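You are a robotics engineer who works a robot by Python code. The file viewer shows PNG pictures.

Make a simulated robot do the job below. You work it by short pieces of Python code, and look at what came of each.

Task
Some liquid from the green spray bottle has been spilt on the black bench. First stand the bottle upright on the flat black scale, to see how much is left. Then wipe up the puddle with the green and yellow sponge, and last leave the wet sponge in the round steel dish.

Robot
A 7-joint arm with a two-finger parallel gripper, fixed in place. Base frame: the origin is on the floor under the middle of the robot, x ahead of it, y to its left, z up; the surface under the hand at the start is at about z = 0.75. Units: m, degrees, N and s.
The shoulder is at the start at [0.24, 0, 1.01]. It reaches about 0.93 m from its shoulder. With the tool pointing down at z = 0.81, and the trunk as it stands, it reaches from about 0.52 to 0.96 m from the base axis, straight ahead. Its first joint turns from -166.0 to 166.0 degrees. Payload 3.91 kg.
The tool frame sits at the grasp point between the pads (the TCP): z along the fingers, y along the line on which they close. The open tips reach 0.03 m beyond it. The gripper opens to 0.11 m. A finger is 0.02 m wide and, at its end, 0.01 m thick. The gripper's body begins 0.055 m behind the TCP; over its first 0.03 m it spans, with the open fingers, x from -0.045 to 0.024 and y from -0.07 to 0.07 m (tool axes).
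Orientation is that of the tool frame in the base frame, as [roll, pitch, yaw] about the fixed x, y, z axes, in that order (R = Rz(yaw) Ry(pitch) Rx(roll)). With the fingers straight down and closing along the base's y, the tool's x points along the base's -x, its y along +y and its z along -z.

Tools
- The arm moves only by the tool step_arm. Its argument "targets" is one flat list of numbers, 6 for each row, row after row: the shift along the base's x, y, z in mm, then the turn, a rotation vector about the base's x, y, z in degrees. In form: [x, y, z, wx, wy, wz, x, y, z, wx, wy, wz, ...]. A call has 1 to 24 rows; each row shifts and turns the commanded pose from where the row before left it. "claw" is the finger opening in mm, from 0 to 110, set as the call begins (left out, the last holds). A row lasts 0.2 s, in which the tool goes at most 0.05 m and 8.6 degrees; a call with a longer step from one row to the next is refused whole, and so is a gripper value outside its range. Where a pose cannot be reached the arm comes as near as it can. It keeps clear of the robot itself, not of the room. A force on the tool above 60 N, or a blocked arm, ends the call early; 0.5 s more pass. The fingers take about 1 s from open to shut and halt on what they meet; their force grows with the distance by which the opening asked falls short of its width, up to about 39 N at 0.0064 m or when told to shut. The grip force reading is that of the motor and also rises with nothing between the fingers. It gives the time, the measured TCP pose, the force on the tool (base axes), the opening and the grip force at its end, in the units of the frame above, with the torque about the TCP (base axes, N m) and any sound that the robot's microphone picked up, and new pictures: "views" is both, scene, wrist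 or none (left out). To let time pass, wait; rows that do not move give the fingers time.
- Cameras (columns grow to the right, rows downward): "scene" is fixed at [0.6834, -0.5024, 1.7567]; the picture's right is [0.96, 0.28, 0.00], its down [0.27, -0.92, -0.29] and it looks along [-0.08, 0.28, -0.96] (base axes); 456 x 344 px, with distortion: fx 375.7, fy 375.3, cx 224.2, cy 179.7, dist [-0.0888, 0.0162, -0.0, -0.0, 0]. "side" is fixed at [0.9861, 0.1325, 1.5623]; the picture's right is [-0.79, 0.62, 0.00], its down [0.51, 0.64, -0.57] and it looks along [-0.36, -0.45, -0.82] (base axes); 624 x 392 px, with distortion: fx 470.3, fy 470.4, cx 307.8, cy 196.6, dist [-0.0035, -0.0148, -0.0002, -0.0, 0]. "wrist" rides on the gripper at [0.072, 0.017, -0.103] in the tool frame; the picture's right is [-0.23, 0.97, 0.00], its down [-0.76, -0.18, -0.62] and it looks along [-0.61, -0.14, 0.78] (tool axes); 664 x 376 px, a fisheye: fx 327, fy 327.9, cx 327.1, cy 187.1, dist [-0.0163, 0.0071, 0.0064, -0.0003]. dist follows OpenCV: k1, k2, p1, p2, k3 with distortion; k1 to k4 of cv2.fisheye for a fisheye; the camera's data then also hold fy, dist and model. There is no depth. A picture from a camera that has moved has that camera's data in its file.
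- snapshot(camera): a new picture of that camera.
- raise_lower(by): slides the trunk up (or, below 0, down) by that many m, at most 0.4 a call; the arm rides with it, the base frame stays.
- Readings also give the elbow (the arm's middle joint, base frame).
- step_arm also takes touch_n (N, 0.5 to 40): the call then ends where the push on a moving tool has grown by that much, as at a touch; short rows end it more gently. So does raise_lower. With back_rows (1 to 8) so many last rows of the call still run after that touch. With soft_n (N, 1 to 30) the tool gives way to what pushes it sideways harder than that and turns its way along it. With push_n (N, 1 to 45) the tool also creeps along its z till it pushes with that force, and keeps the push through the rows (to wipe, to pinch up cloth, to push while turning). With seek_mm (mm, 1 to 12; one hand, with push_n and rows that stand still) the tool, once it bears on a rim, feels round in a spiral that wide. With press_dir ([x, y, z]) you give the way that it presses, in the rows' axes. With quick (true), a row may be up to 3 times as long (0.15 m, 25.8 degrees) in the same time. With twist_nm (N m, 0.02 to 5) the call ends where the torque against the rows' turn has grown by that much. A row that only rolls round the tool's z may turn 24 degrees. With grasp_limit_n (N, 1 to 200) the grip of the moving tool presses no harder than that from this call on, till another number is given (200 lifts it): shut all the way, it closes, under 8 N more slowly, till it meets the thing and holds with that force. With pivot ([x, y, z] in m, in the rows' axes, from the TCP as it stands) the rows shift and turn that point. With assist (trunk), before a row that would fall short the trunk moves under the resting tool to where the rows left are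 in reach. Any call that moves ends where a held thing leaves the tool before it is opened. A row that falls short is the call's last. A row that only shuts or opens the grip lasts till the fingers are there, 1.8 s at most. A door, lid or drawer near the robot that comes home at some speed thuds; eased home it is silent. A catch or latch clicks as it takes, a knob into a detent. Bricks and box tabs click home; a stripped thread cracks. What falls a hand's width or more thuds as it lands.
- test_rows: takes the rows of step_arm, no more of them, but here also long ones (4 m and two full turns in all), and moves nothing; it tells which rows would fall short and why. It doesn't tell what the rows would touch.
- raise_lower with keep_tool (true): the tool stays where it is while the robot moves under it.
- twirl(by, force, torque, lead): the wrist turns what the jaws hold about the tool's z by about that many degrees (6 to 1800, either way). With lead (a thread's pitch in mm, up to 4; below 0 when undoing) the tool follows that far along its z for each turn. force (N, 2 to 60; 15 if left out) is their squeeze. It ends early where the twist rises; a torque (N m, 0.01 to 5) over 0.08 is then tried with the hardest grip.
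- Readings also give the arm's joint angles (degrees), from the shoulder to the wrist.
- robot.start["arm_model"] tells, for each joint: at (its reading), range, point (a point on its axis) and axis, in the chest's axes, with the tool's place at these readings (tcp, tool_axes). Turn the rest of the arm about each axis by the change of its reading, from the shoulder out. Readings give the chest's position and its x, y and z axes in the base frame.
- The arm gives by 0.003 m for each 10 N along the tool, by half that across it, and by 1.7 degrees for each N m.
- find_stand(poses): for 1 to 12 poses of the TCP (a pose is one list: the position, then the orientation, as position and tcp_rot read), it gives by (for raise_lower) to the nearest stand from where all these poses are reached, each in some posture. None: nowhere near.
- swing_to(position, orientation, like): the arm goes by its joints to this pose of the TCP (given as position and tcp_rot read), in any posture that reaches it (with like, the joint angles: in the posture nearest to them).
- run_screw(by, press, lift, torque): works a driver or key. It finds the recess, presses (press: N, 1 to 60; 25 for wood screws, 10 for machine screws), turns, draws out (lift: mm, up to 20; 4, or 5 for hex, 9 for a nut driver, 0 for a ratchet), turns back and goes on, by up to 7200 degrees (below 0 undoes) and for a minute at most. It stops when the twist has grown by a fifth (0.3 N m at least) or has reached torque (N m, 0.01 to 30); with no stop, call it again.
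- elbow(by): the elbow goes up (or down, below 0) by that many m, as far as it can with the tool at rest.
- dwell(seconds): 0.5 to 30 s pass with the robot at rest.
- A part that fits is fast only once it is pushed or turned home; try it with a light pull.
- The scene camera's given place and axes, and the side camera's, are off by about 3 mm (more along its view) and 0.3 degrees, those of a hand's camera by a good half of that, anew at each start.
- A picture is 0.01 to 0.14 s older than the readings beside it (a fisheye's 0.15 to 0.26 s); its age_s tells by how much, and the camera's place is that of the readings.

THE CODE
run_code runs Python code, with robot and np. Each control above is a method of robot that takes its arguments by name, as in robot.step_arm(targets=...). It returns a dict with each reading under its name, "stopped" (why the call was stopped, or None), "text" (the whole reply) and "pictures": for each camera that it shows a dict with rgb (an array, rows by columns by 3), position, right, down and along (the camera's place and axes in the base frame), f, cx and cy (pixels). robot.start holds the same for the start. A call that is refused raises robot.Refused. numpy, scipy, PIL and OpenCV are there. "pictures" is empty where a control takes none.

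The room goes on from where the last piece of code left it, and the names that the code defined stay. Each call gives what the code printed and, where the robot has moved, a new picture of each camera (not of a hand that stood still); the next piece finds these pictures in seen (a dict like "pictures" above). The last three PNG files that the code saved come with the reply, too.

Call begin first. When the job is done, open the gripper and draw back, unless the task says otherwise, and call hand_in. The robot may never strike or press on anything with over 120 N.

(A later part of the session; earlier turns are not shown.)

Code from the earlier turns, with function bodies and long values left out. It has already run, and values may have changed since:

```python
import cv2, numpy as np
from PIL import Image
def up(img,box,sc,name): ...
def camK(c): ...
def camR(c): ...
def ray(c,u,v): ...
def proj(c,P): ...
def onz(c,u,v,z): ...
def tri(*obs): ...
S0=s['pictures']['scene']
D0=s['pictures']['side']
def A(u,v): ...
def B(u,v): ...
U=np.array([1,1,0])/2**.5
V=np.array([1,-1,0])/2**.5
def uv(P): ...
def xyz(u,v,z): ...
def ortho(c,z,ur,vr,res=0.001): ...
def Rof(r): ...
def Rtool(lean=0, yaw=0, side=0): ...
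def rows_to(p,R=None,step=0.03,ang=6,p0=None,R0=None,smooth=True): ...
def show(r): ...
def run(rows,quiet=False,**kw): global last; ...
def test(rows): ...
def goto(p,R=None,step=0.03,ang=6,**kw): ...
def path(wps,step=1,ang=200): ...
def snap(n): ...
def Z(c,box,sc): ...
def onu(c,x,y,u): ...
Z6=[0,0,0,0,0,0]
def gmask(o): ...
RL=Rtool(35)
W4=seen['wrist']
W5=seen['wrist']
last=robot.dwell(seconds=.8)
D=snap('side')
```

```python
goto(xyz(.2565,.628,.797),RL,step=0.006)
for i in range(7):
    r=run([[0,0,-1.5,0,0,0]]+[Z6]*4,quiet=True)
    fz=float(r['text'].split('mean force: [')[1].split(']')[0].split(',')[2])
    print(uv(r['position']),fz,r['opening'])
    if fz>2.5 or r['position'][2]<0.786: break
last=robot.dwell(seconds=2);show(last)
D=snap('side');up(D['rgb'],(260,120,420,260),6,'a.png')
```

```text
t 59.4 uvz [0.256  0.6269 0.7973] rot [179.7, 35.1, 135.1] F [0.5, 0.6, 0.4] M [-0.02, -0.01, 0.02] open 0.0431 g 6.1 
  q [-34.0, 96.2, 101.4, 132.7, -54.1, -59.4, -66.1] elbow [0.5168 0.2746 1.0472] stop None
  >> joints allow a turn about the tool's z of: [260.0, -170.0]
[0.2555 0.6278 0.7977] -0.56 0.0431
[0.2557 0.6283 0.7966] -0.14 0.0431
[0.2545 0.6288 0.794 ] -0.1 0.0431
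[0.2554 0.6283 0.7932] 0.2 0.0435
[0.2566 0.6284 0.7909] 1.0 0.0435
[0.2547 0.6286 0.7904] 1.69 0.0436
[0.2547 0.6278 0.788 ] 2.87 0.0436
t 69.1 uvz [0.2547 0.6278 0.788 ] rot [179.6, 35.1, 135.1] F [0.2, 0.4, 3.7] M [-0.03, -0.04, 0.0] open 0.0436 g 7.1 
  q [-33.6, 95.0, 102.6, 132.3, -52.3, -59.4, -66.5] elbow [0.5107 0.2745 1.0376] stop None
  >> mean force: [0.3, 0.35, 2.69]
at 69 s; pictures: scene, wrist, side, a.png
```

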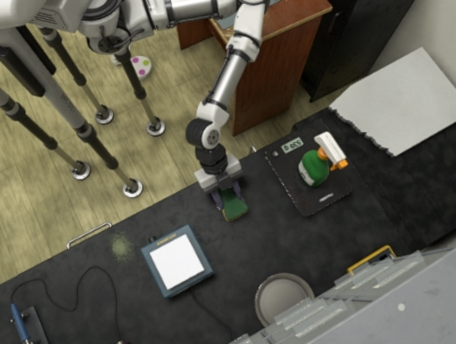

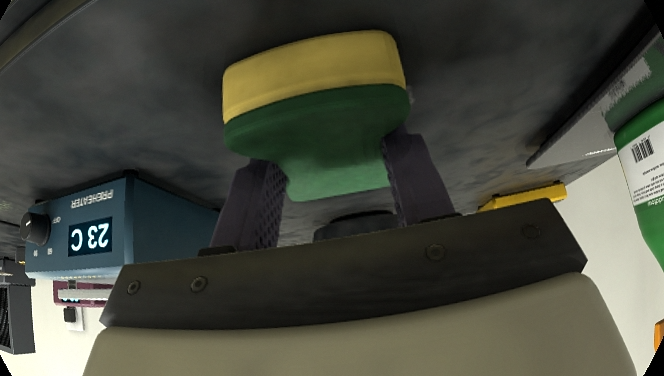

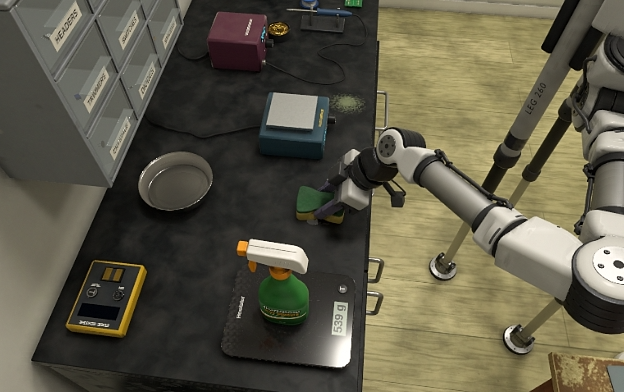

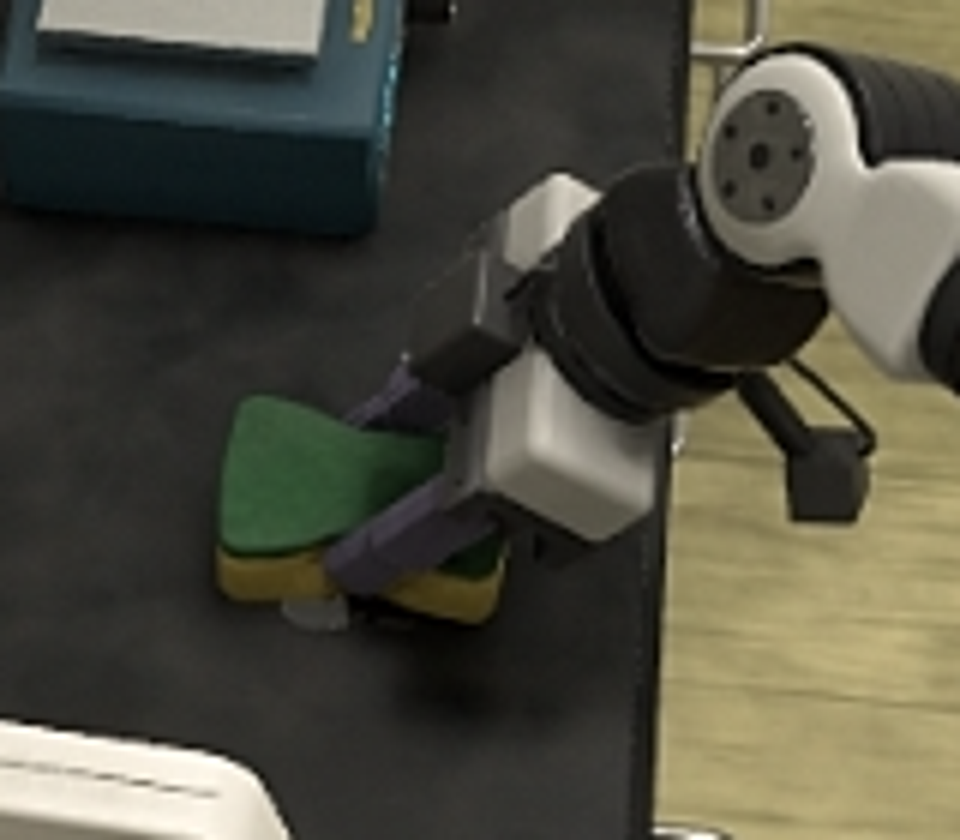

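```python
def wipe(pts,step=0.005):
    cur=np.array([0,0.])
    for p in pts:
        d=np.array(p)-cur;cur=np.array(p,float)
        n=int(np.ceil(np.linalg.norm(d)/step))
        dd=(d[0]*U+d[1]*V)*1000/n
        r=run([list(dd)+[0,0,0]]*n,quiet=True)
        print(uv(r['position']),r['wrist_force'],r['opening'],r['stopped'])
        if r['stopped']: break
wipe([(.035,0),(-.035,0),(-.035,.018),(.038,.018),(.038,-.016),(-.035,-.016),(0,0)])
show(last)
```

```text
[0.2893 0.6275 0.7894] [-0.8, -1.2, 2.4] 0.0436 None
[0.2193 0.6277 0.7887] [1.1, 1.1, 1.6] 0.0436 None
[0.2201 0.6467 0.7892] [-0.7, 1.1, 2.6] 0.0436 None
[0.2924 0.6464 0.7882] [-0.2, -0.9, 2.8] 0.0436 None
[0.2922 0.6137 0.7881] [1.3, -0.7, 2.6] 0.0436 None
[0.2214 0.6124 0.789 ] [1.0, 0.4, 2.7] 0.0436 None
[0.2553 0.6281 0.7892] [-1.5, -1.2, 2.1] 0.0436 None
t 86.2 uvz [0.2553 0.6281 0.7892] rot [179.8, 35.2, 135.1] F [-1.5, -1.2, 2.1] M [-0.07, 0.01, 0.0] open 0.0436 g 6.5 
  q [-33.9, 96.6, 101.0, 132.7, -54.7, -59.3, -66.0] elbow [0.5159 0.2731 1.0389] stop None
  >> joints allow a turn about the tool's z of: [260.0, -170.0]
at 86 s; pictures: scene, wrist, side
```

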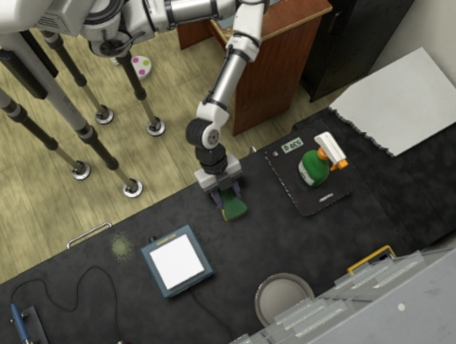

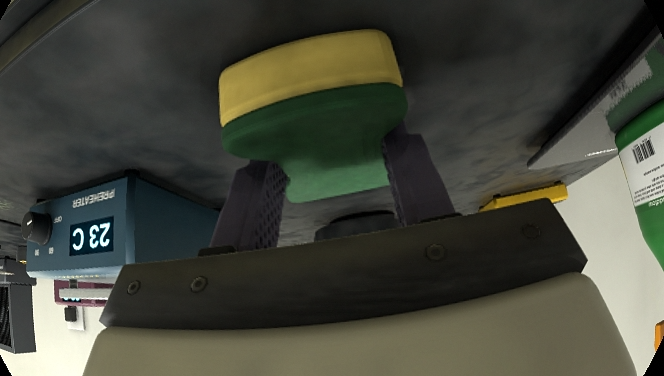

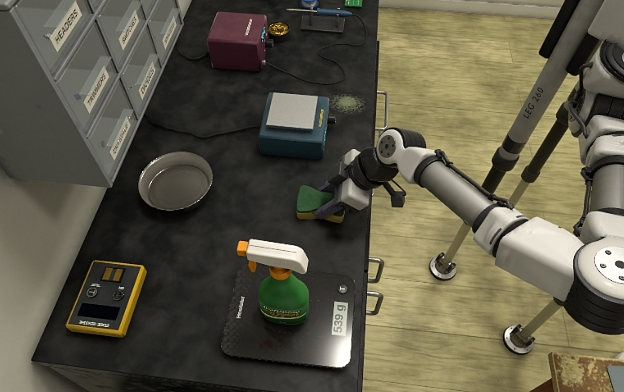

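```python
goto(xyz(.2565,.628,.82),RL,step=0.008)
goto(xyz(.185,.58,.845),RL,step=0.02)
last=robot.dwell(seconds=1);show(last)
W=snap('wrist');D=snap('side');S=snap('scene')
up(D['rgb'],(260,140,400,270),7,'a.png')
up(W['rgb'],(330,0,630,200),3.5,'b.png')
o=np.vstack([np.hstack([ortho(c_,.753,(.15,.4),(.53,.76),.0005) for c_ in cs]) for cs in ((W4,D0,S0),(W,D,S))])
Image.fromarray(np.clip(o*1.8,0,255).astype(np.uint8)).save('c.png')
```

```text
t 87.9 uvz [0.2569 0.6297 0.8187] rot [179.7, 35.1, 134.5] F [0.6, 0.5, 0.2] M [-0.02, 0.0, 0.02] open 0.0431 g 5.9 
  q [-34.9, 98.9, 96.7, 132.8, -60.4, -59.9, -63.4] elbow [0.5134 0.268  1.0567] stop None
  >> joints allow a turn about the tool's z of: [250.0, -160.0]
t 90.0 uvz [0.1844 0.5794 0.8447] rot [-179.8, 34.8, 135.5] F [-0.3, 0.0, 0.1] M [0.0, 0.02, -0.01] open 0.0431 g 6.1 
  q [-29.7, 101.8, 91.5, 143.4, -61.3, -69.0, -78.1] elbow [0.5005 0.2963 1.0754] stop None
  >> joints allow a turn about the tool's z of: [260.0, -130.0]
t 91.0 uvz [0.1845 0.5796 0.8446] rot [-179.8, 34.8, 135.5] F [-0.8, -0.4, 0.5] M [0.02, 0.01, 0.0] open 0.0431 g 5.8 
  q [-29.7, 101.8, 91.5, 143.4, -61.3, -69.0, -78.0] elbow [0.5005 0.2963 1.0754] stop None
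  >> mean force: [0.03, -0.04, -0.15]
at 91 s; pictures: scene, wrist, side, a.png, b.png, c.png
```

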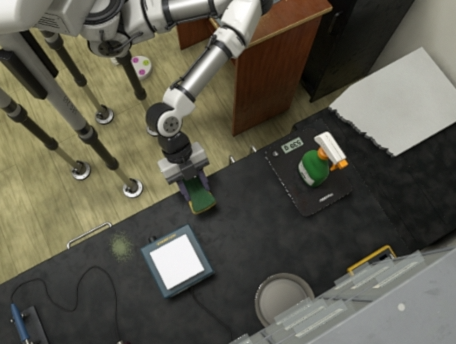

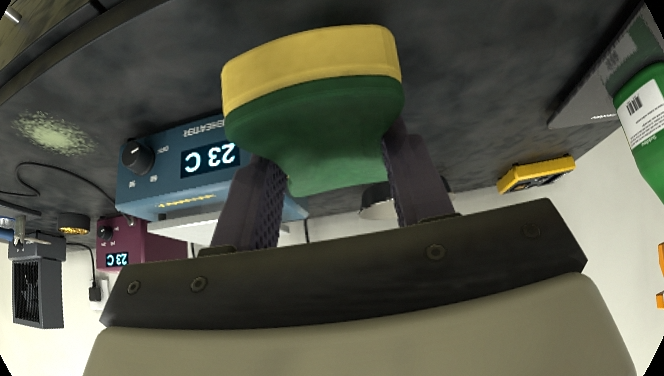

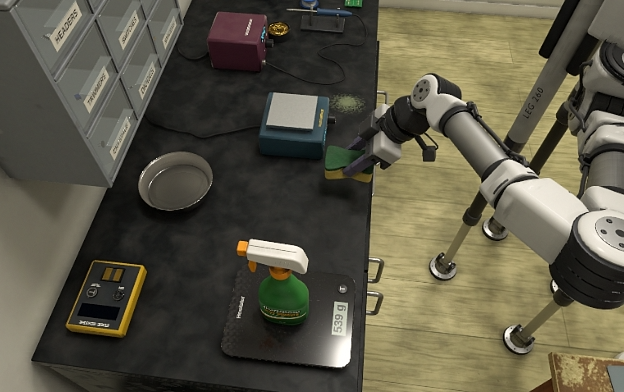

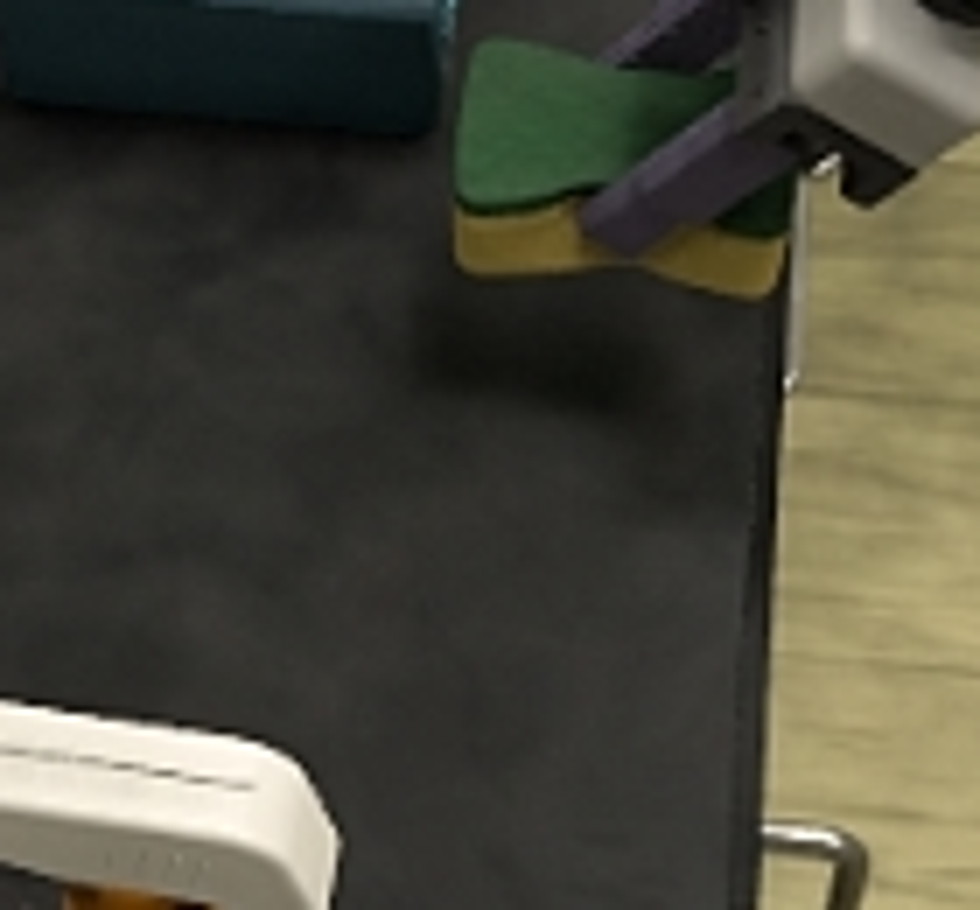

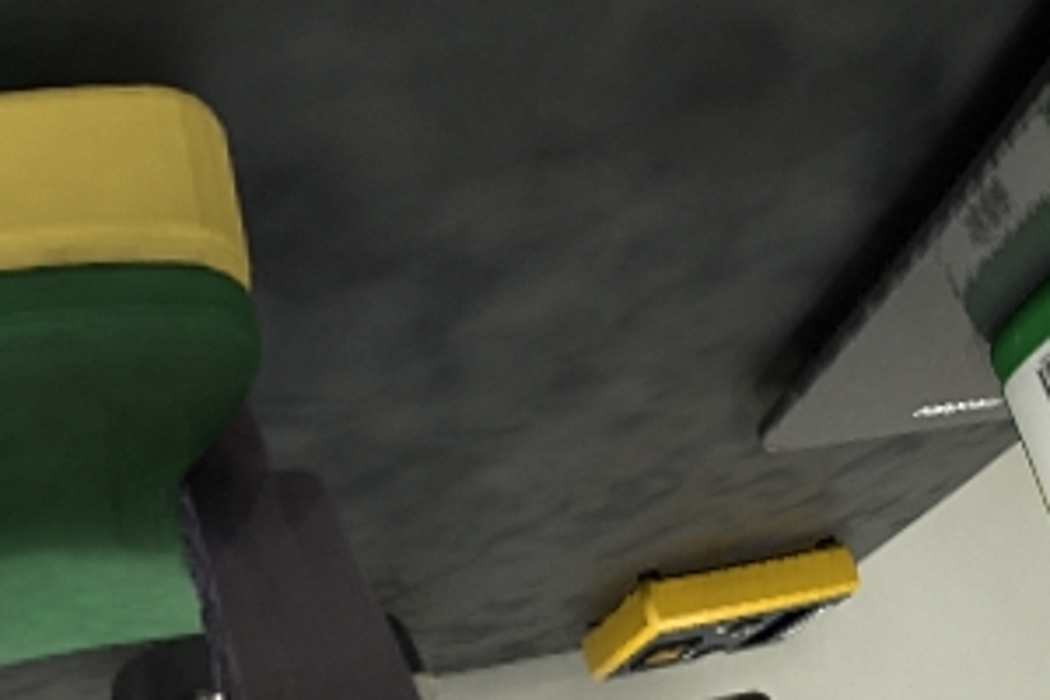

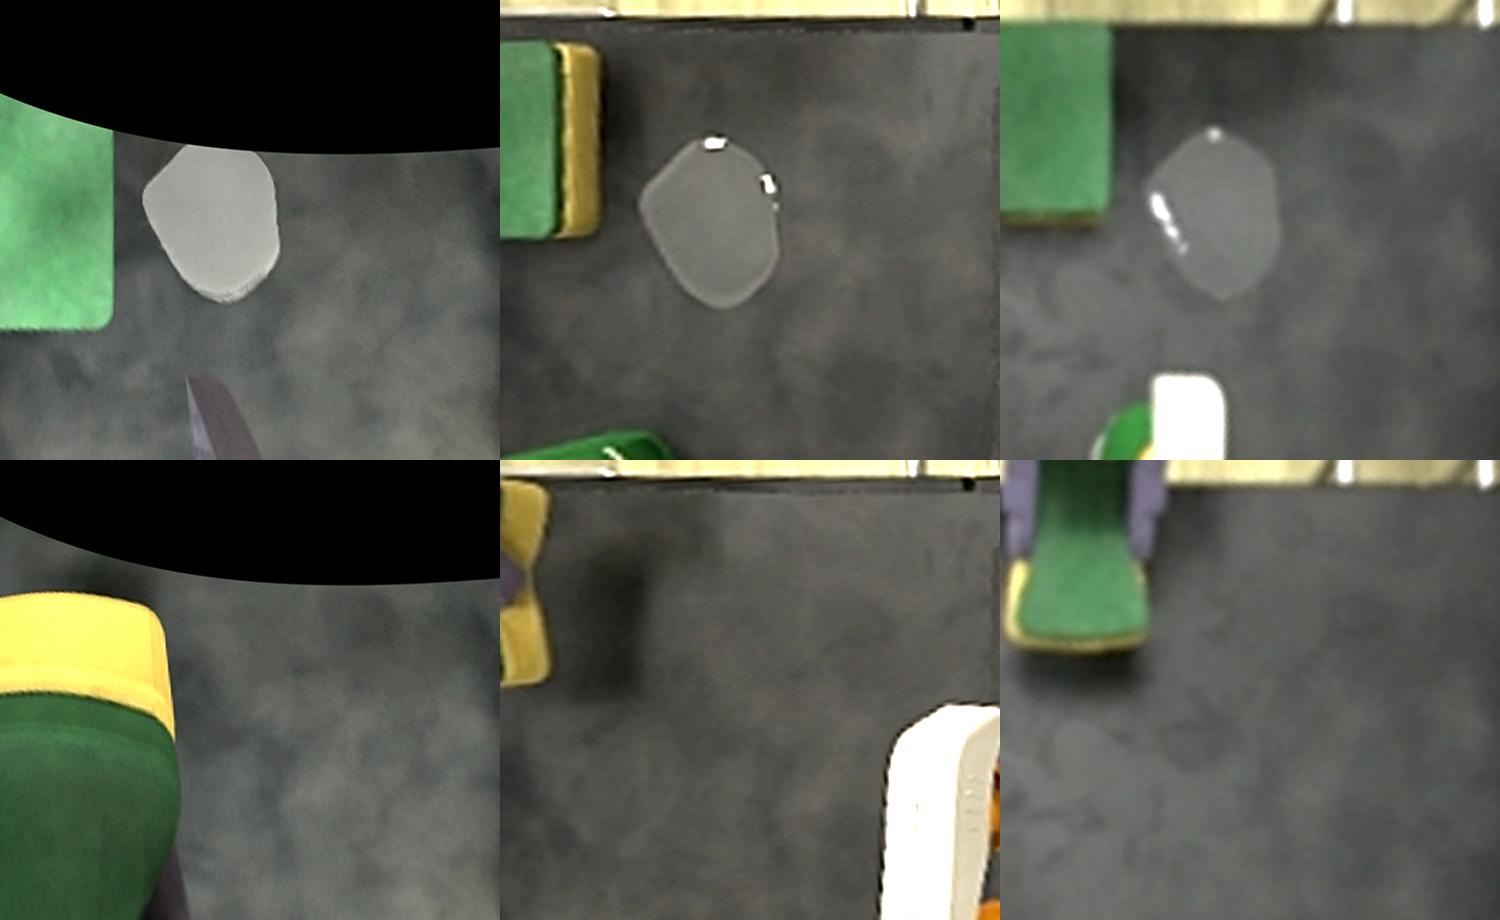

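```python
goto(xyz(.2565,.628,.815),RL,step=0.02)
goto(xyz(.2565,.628,.7885),RL,step=0.005)
last=robot.dwell(seconds=.6);show(last)
wipe([(-.03,-.012),(.04,-.012),(.04,.014),(-.03,.014),(0,0)],step=0.006)
goto(xyz(.2565,.628,.82),RL,step=0.008)
goto(xyz(.247,.70,.853),RL,step=0.02)
goto(xyz(.247,.80,.853),RL,step=0.02)
last=robot.dwell(seconds=.6);show(last)
```

```text
t 93.0 uvz [0.2575 0.6268 0.8146] rot [-179.8, 34.9, 134.9] F [0.4, 0.4, 0.1] M [0.0, 0.0, 0.03] open 0.0431 g 6.0 
  q [-35.0, 98.5, 98.3, 132.9, -59.2, -58.9, -63.9] elbow [0.5162 0.2654 1.0602] stop None
  >> joints allow a turn about the tool's z of: [250.0, -170.0]
t 95.0 uvz [0.2565 0.6296 0.7916] rot [179.7, 35.2, 134.6] F [-1.0, 0.3, 2.0] M [-0.01, -0.01, 0.02] open 0.0432 g 6.7 
  q [-33.9, 95.3, 102.5, 132.1, -52.9, -58.8, -65.5] elbow [0.5158 0.2709 1.0377] stop None
  >> joints allow a turn about the tool's z of: [260.0, -170.0]
t 95.6 uvz [0.2565 0.6295 0.7915] rot [179.7, 35.2, 134.6] F [-0.1, 0.6, 1.6] M [-0.02, -0.02, 0.0] open 0.0432 g 6.5 
  q [-33.9, 95.3, 102.5, 132.1, -52.9, -58.8, -65.5] elbow [0.5161 0.2723 1.0414] stop None
  >> mean force: [-0.19, 0.29, 1.63]
[0.2274 0.6176 0.791 ] [1.0, 1.5, 1.5] 0.0431 None
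[0.2956 0.6164 0.7888] [-0.8, -1.5, 2.1] 0.0432 None
[0.2956 0.6423 0.7894] [-1.4, 0.9, 0.9] 0.0431 None
[0.2258 0.6423 0.7913] [0.3, 1.8, 2.7] 0.0431 None
[0.2557 0.6282 0.7891] [-1.3, -1.1, 2.8] 0.0432 None
t 107.3 uvz [0.2567 0.6297 0.8201] rot [-179.7, 34.8, 135.4] F [0.5, -0.3, -0.1] M [-0.03, -0.01, -0.02] open 0.043 g 6.5 
  q [-34.7, 94.0, 99.0, 132.2, -56.0, -61.4, -63.1] elbow [0.5199 0.2671 1.0498] stop None
  >> joints allow a turn about the tool's z of: [260.0, -170.0]
t 109.1 uvz [0.2459 0.698  0.8529] rot [179.8, 34.9, 135.0] F [0.1, -0.7, 0.1] M [-0.01, -0.02, -0.03] open 0.043 g 6.3 
  q [-25.4, 95.4, 94.2, 120.5, -62.9, -62.9, -58.6] elbow [0.4958 0.3229 1.0614] stop None
  >> joints allow a turn about the tool's z of: [240.0, -180.0]
t 111.4 uvz [0.2493 0.8012 0.8528] rot [-179.8, 35.3, 134.7] F [0.4, 0.1, 0.0] M [-0.02, 0.02, -0.04] open 0.043 g 6.1 
  q [-13.5, 94.5, 94.3, 99.4, -68.2, -59.2, -48.4] elbow [0.4555 0.3869 1.049 ] stop None
  >> joints allow a turn about the tool's z of: [230.0, -240.0]
t 112.0 uvz [0.2485 0.8024 0.8527] rot [-179.8, 35.3, 134.7] F [-1.3, 0.4, -0.3] M [-0.03, -0.02, 0.0] open 0.043 g 6.0 
  q [-13.3, 94.5, 94.3, 99.2, -68.1, -59.3, -48.4] elbow [0.4537 0.3891 1.0486] stop None
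  >> mean force: [0.19, -0.05, -0.08]
at 112 s; pictures: scene, wrist, side
```

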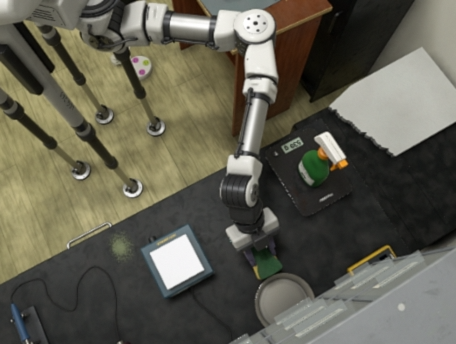

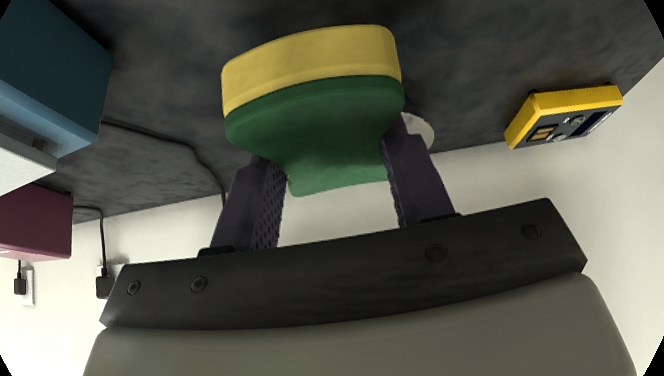

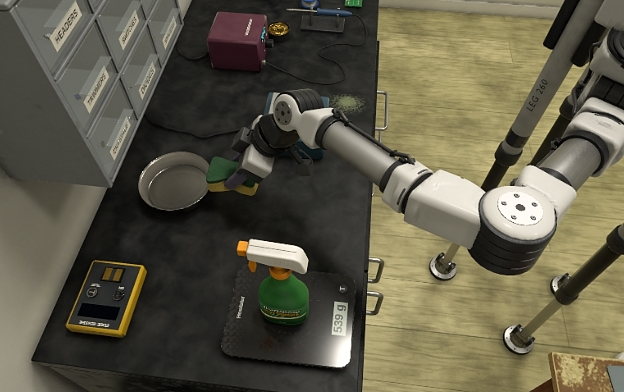

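```python
goto(xyz(.247,.926,.853),RL,step=0.015,touch_n=5)
last=robot.dwell(seconds=.6);show(last)
W=snap('wrist');D=snap('side');S=snap('scene')
up(D['rgb'],(100,80,280,230),5.5,'a.png')
o=np.vstack([np.hstack([ortho(c_,z,(.15,.35),(.83,1.04),.0005) for c_ in (W,D,S)]) for z in (.797,.844)])
Image.fromarray(o).save('c.png')
```

```text
t 117.5 uvz [0.2467 0.9255 0.8534] rot [179.8, 34.6, 135.0] F [-0.7, 0.6, 0.4] M [0.01, 0.03, -0.01] open 0.043 g 6.3 
  q [5.3, 90.9, 92.7, 65.7, -74.6, -57.2, -31.4] elbow [0.371  0.4673 1.0316] stop None
  >> joints allow a turn about the tool's z of: [200.0, -210.0]
t 118.2 uvz [0.247  0.9254 0.8539] rot [179.8, 34.7, 135.0] F [-0.9, 0.3, 0.4] M [0.0, -0.06, 0.02] open 0.043 g 5.7 
  q [5.3, 91.0, 92.7, 65.7, -74.6, -57.2, -31.5] elbow [0.3719 0.4671 1.0331] stop None
  >> mean force: [-0.04, 0.16, -0.22]
at 118 s; pictures: scene, wrist, side, a.png, c.png
```

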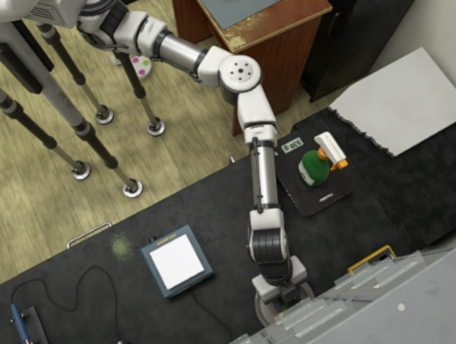

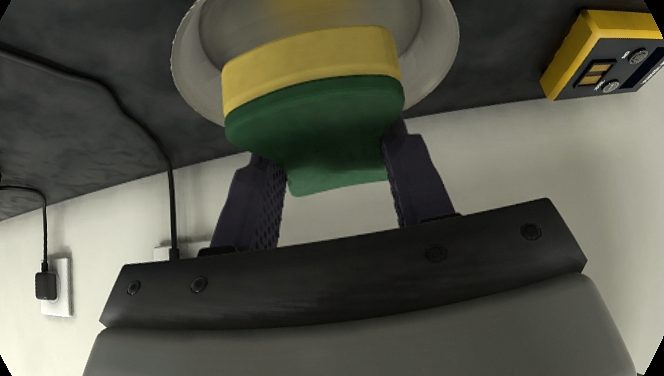

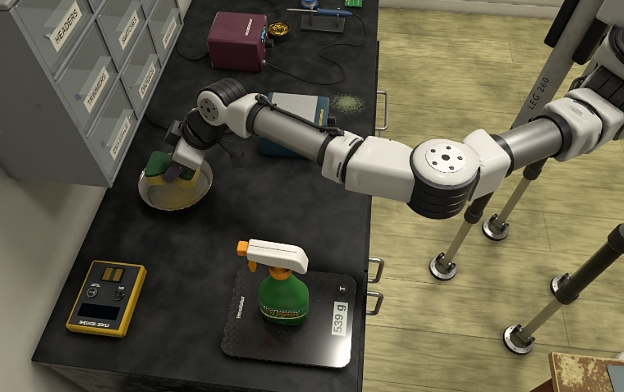

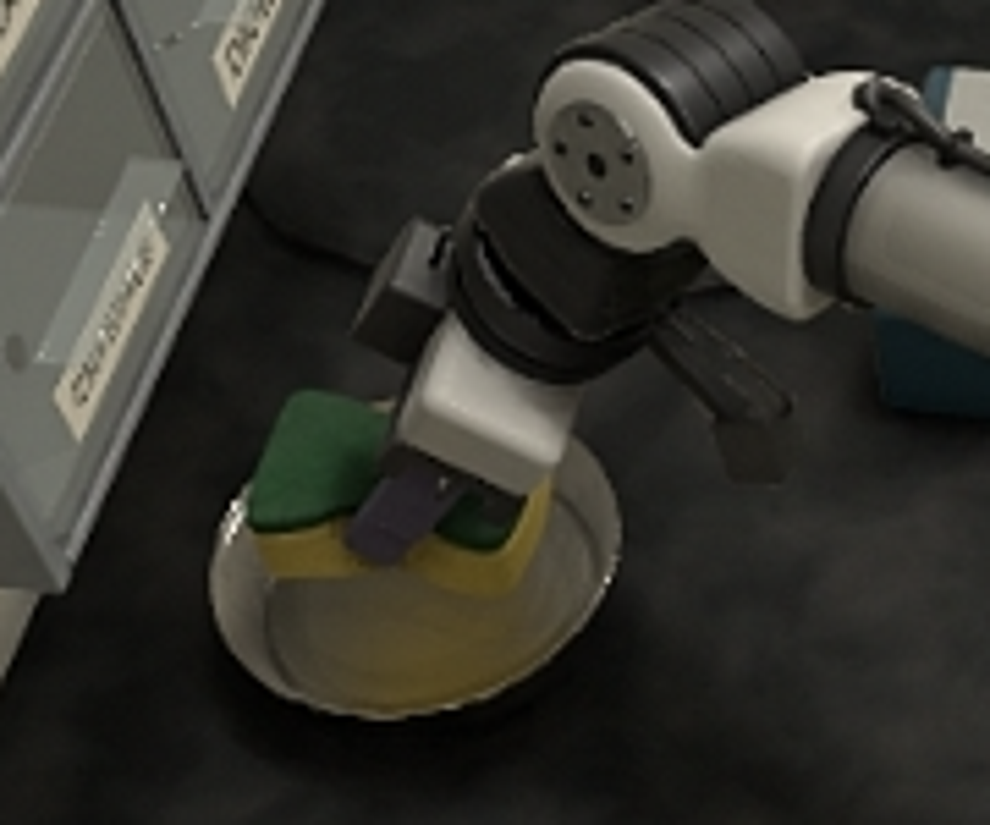

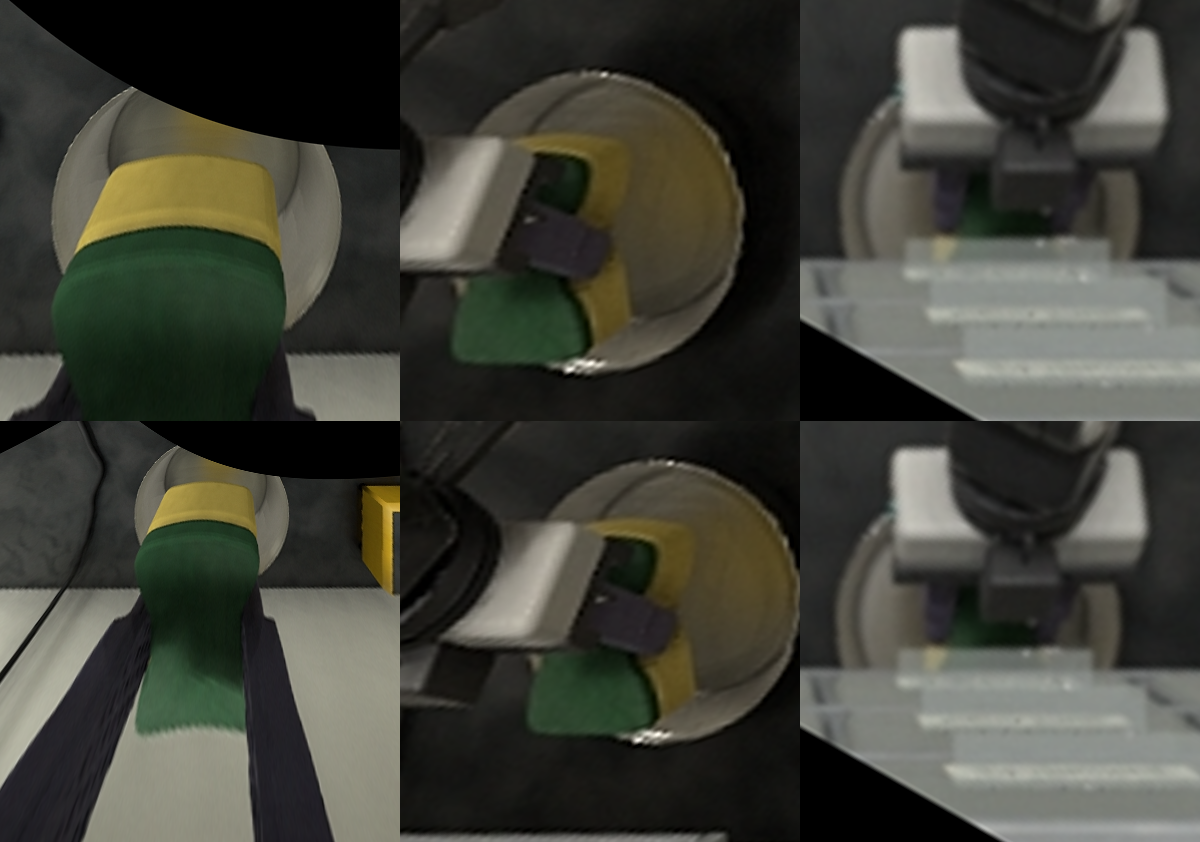

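```python
goto(xyz(.2475,.926,.803),RL,step=0.008,touch_n=3)
def mf(r): return np.array([float(x) for x in r['text'].split('mean force: [')[1].split(']')[0].split(',')])
for i in range(8):
    r=run([[0,0,-1.5,0,0,0]]+[Z6]*4,quiet=True)
    f=mf(r);print(uv(r['position']),f,r['opening'])
    if f[2]>0.7 or r['position'][2]<0.79: break
D=snap('side');up(D['rgb'],(100,80,280,230),5.5,'a.png')
```

```text
t 121.4 uvz [0.2484 0.9261 0.8045] rot [-179.8, 35.1, 135.2] F [0.4, -0.1, 0.7] M [-0.01, -0.01, 0.01] open 0.0434 g 6.5 
  q [5.6, 86.4, 93.9, 64.9, -70.5, -53.8, -32.4] elbow [0.3714 0.4715 1.0036] stop stopped in row 10: the force on the tool changed by as much as was asked; the commanded pose now lies on the row's line, as far along as the tool got
  >> joints allow a turn about the tool's z of: [200.0, -150.0]
  >> stopped in row 10: the force on the tool changed by as much as was asked; the commanded pose now lies on the row's line, as far along as the tool got
[0.2469 0.9262 0.8023] [ 0.21 -0.21  2.48] 0.0435
at 122 s; pictures: scene, wrist, side, a.png
```

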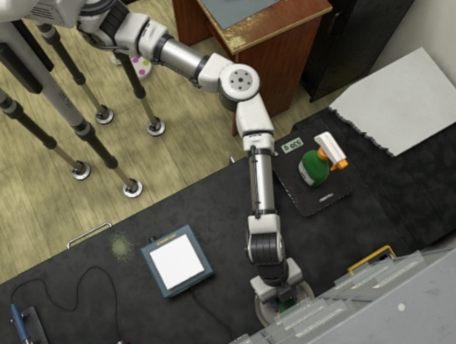

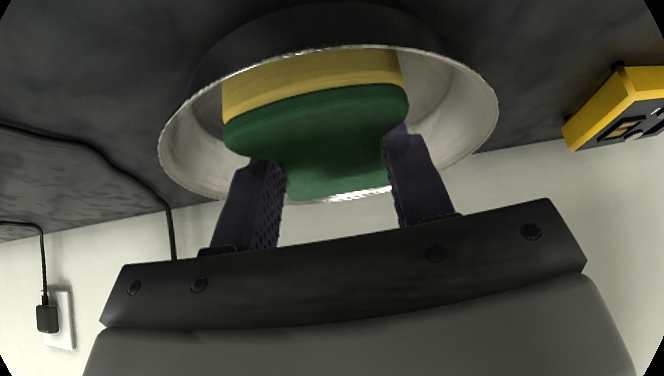

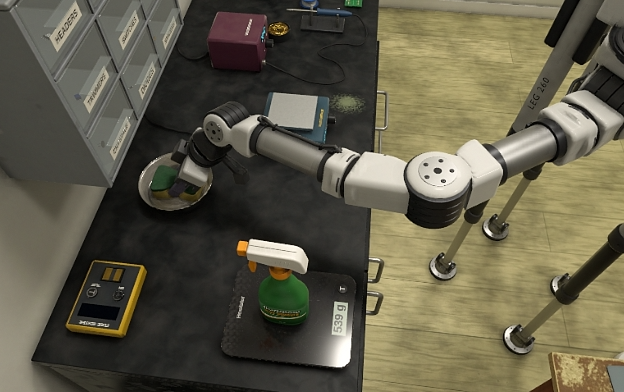

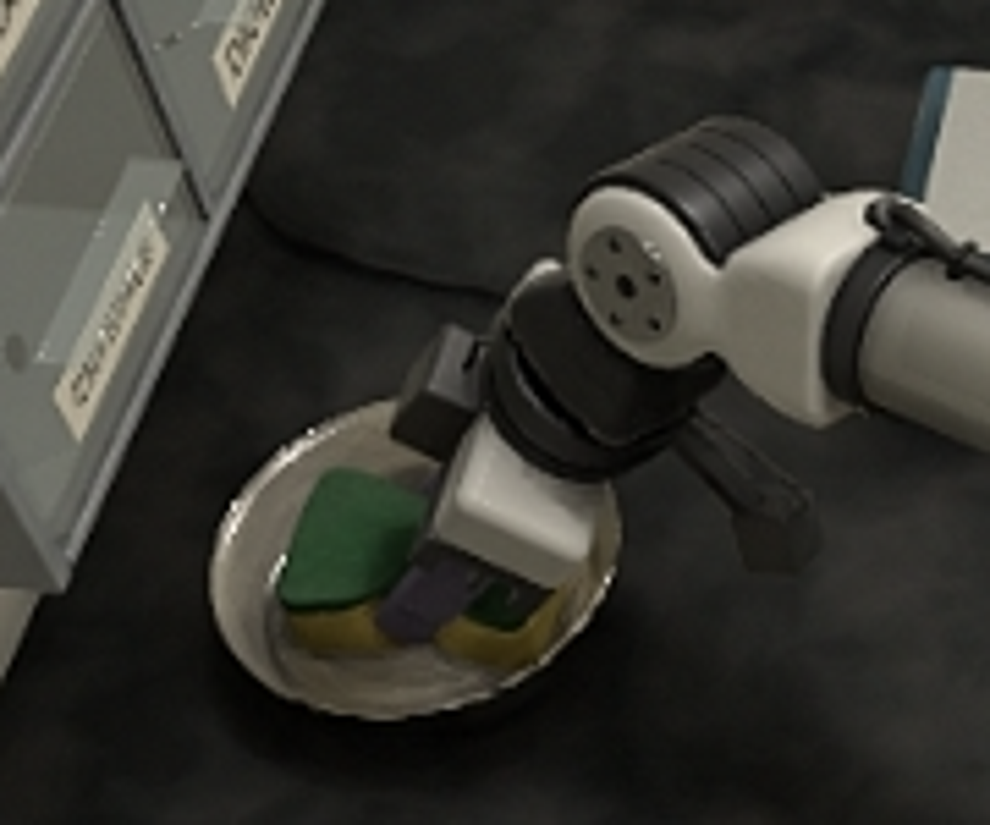

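```python
run([[0,0,1.0,0,0,0]]+[Z6]*3,claw=60)
run([Z6]*4,claw=75)
goto(xyz(.247,.915,.85),RL,step=0.008,touch_n=4)
last=robot.dwell(seconds=.5);show(last)
```

```text
t 123.9 uvz [0.2466 0.9248 0.803 ] rot [-180.0, 35.2, 135.1] F [0.1, -0.5, 0.2] M [-0.03, 0.02, 0.02] open 0.0601 g 2.1 
  q [5.3, 86.3, 93.9, 65.3, -70.2, -53.8, -32.6] elbow [0.3726 0.4688 1.0025] stop None
  >> mean force: [0.03, -0.11, 0.39]
  >> joints allow a turn about the tool's z of: [200.0, -150.0]
t 125.1 uvz [0.2466 0.9248 0.8031] rot [-180.0, 35.2, 135.1] F [1.2, -0.2, 0.0] M [-0.02, -0.03, 0.03] open 0.0751 g 0.0 
  q [5.3, 86.3, 93.9, 65.3, -70.2, -53.8, -32.6] elbow [0.3726 0.4688 1.0025] stop None
  >> mean force: [0.15, -0.17, -0.2]
  >> joints allow a turn about the tool's z of: [200.0, -150.0]
t 127.7 uvz [0.2483 0.9161 0.8509] rot [-179.9, 35.2, 135.1] F [0.1, -0.2, -0.6] M [-0.01, 0.0, 0.01] open 0.0751 g 0.2 
  q [3.4, 89.4, 90.8, 69.1, -71.5, -58.3, -33.1] elbow [0.382  0.4649 1.0228] stop None
  >> joints allow a turn about the tool's z of: [200.0, -210.0]
t 128.2 uvz [0.2483 0.9161 0.8508] rot [-180.0, 35.2, 135.1] F [0.3, 0.1, 0.3] M [0.04, 0.0, 0.02] open 0.0751 g 0.0 
  q [3.5, 89.4, 90.8, 69.1, -71.5, -58.3, -33.0] elbow [0.3807 0.462  1.0261] stop None
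  >> mean force: [0.31, 0.08, 0.18]
at 128 s; pictures: scene, wrist, side
```

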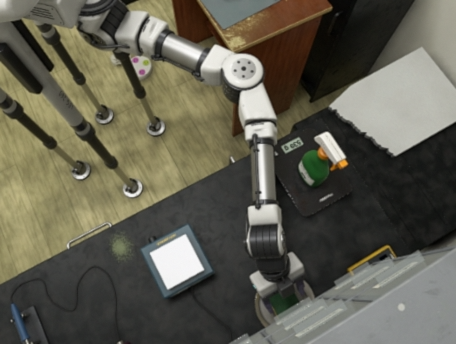

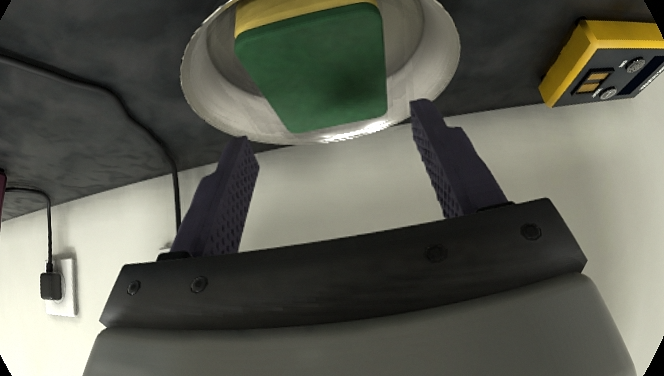

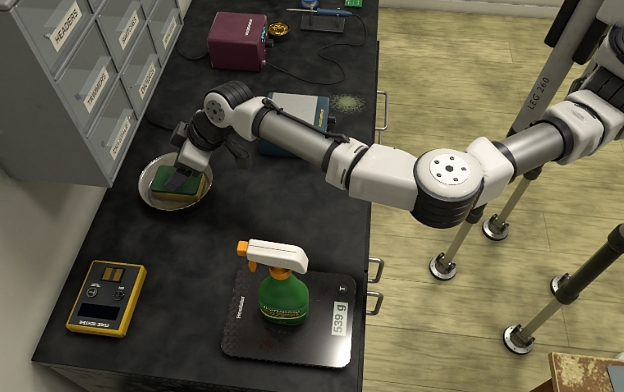

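```python
goto(xyz(.247,.80,.88),RL,step=0.025)
goto(xyz(.22,.66,.95),Rtool(15),step=0.03,claw=110)
goto(xyz(.21,.55,.98),Rtool(0),step=0.03)
last=robot.dwell(seconds=1.5);show(last)
W=snap('wrist');D=snap('side');S=snap('scene')
up(D['rgb'],(110,70,410,380),3.5,'a.png')
o=np.hstack([ortho(c_,.753,(.1,.42),(.53,.9),.0007) for c_ in (W,D,S)])
Image.fromarray(np.clip(o*1.8,0,255).astype(np.uint8)).save('c.png')
```

```text
t 130.2 uvz [0.2459 0.7995 0.8799] rot [-179.7, 34.8, 135.2] F [0.0, -0.1, -0.3] M [-0.02, 0.0, 0.0] open 0.0751 g 0.0 
  q [-13.4, 92.4, 89.1, 99.6, -68.1, -64.9, -46.8] elbow [0.4569 0.388  1.0427] stop None
  >> joints allow a turn about the tool's z of: [220.0, -240.0]
t 132.5 uvz [0.22   0.6594 0.9497] rot [180.0, 15.2, 134.9] F [-0.4, 0.1, 0.7] M [-0.04, -0.03, 0.0] open 0.11 g 0.1 
  q [-19.8, 101.7, 78.1, 112.7, -93.9, -86.4, -49.6] elbow [0.4756 0.352  1.1001] stop None
  >> joints allow a turn about the tool's z of: [220.0, -120.0]
t 134.4 uvz [0.2111 0.5505 0.9799] rot [-179.9, -0.2, 135.0] F [0.1, 0.6, -0.3] M [0.0, 0.0, 0.0] open 0.11 g 0.0 
  q [-24.6, 105.1, 70.3, 119.9, -113.3, -98.8, -54.6] elbow [0.4801 0.3188 1.1177] stop None
  >> joints allow a turn about the tool's z of: [230.0, -120.0]
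t 135.9 uvz [0.2109 0.5503 0.9799] rot [-179.9, -0.2, 135.0] F [-0.4, -0.5, -0.2] M [0.01, 0.01, -0.03] open 0.11 g 0.0 
  q [-24.6, 105.1, 70.3, 119.9, -113.3, -98.8, -54.6] elbow [0.4801 0.3188 1.1177] stop None
  >> mean force: [-0.12, -0.01, 0.26]
at 136 s; pictures: scene, wrist, side, a.png, c.png
```

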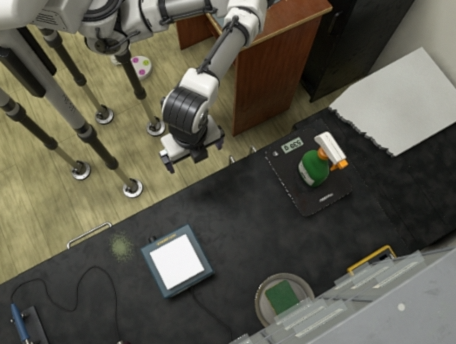

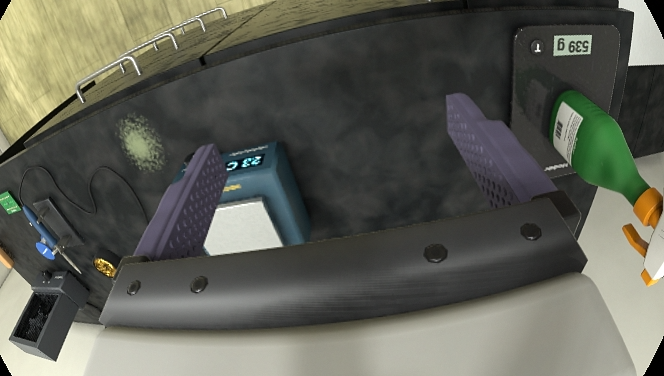

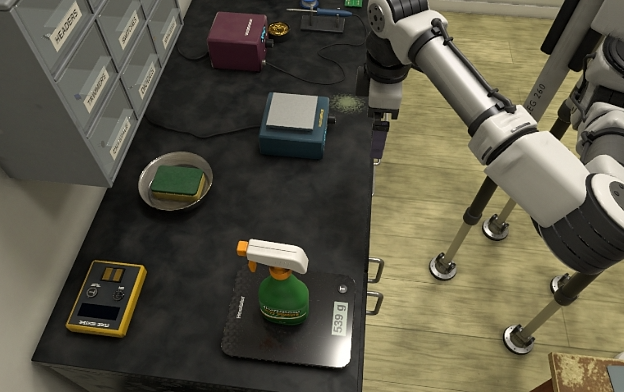

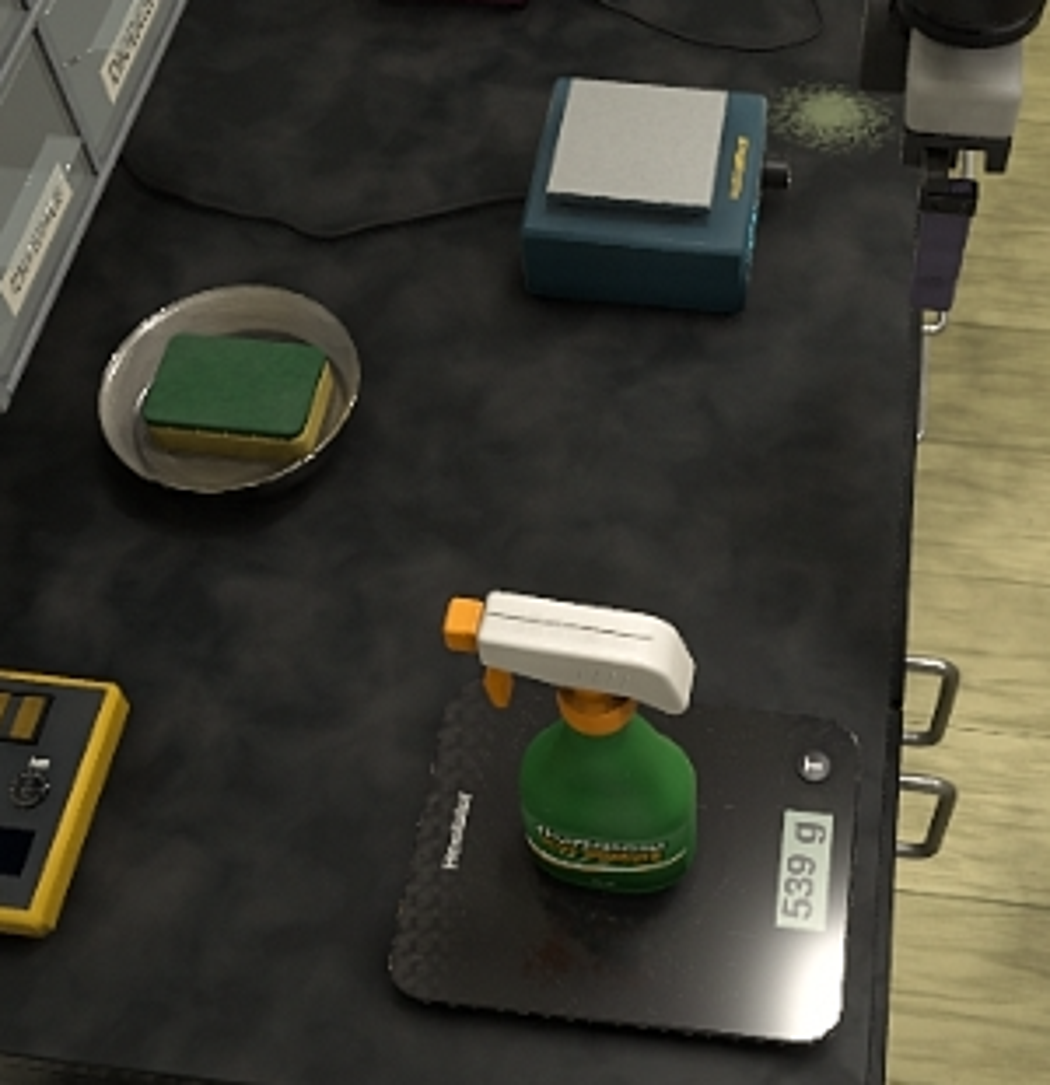

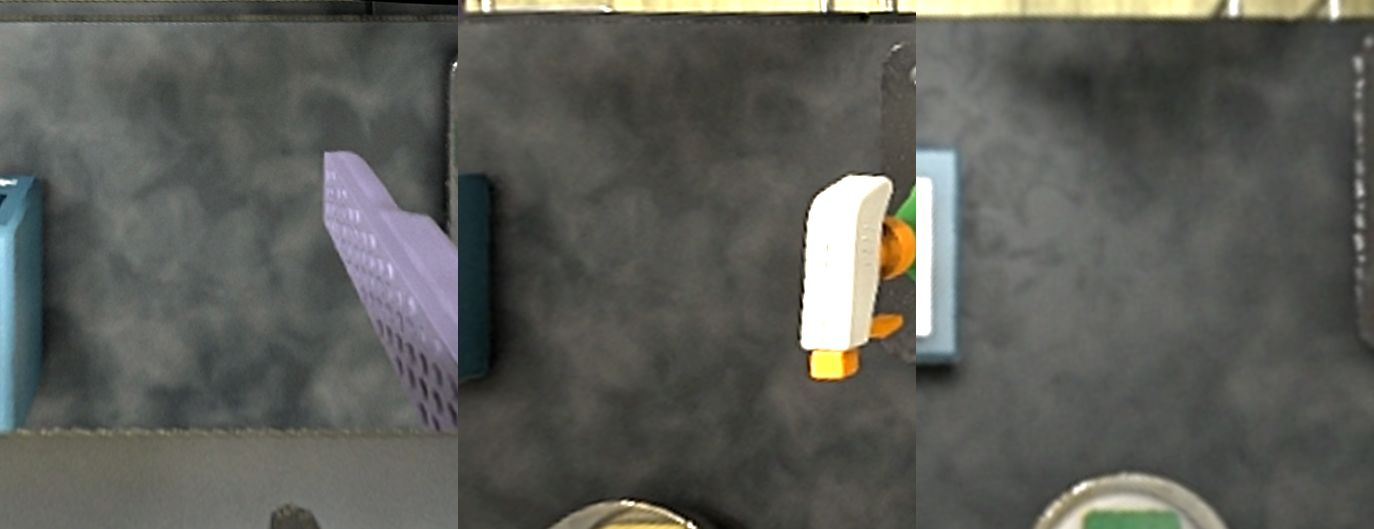

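Request:
hand_in()

```text
Handed in.
```

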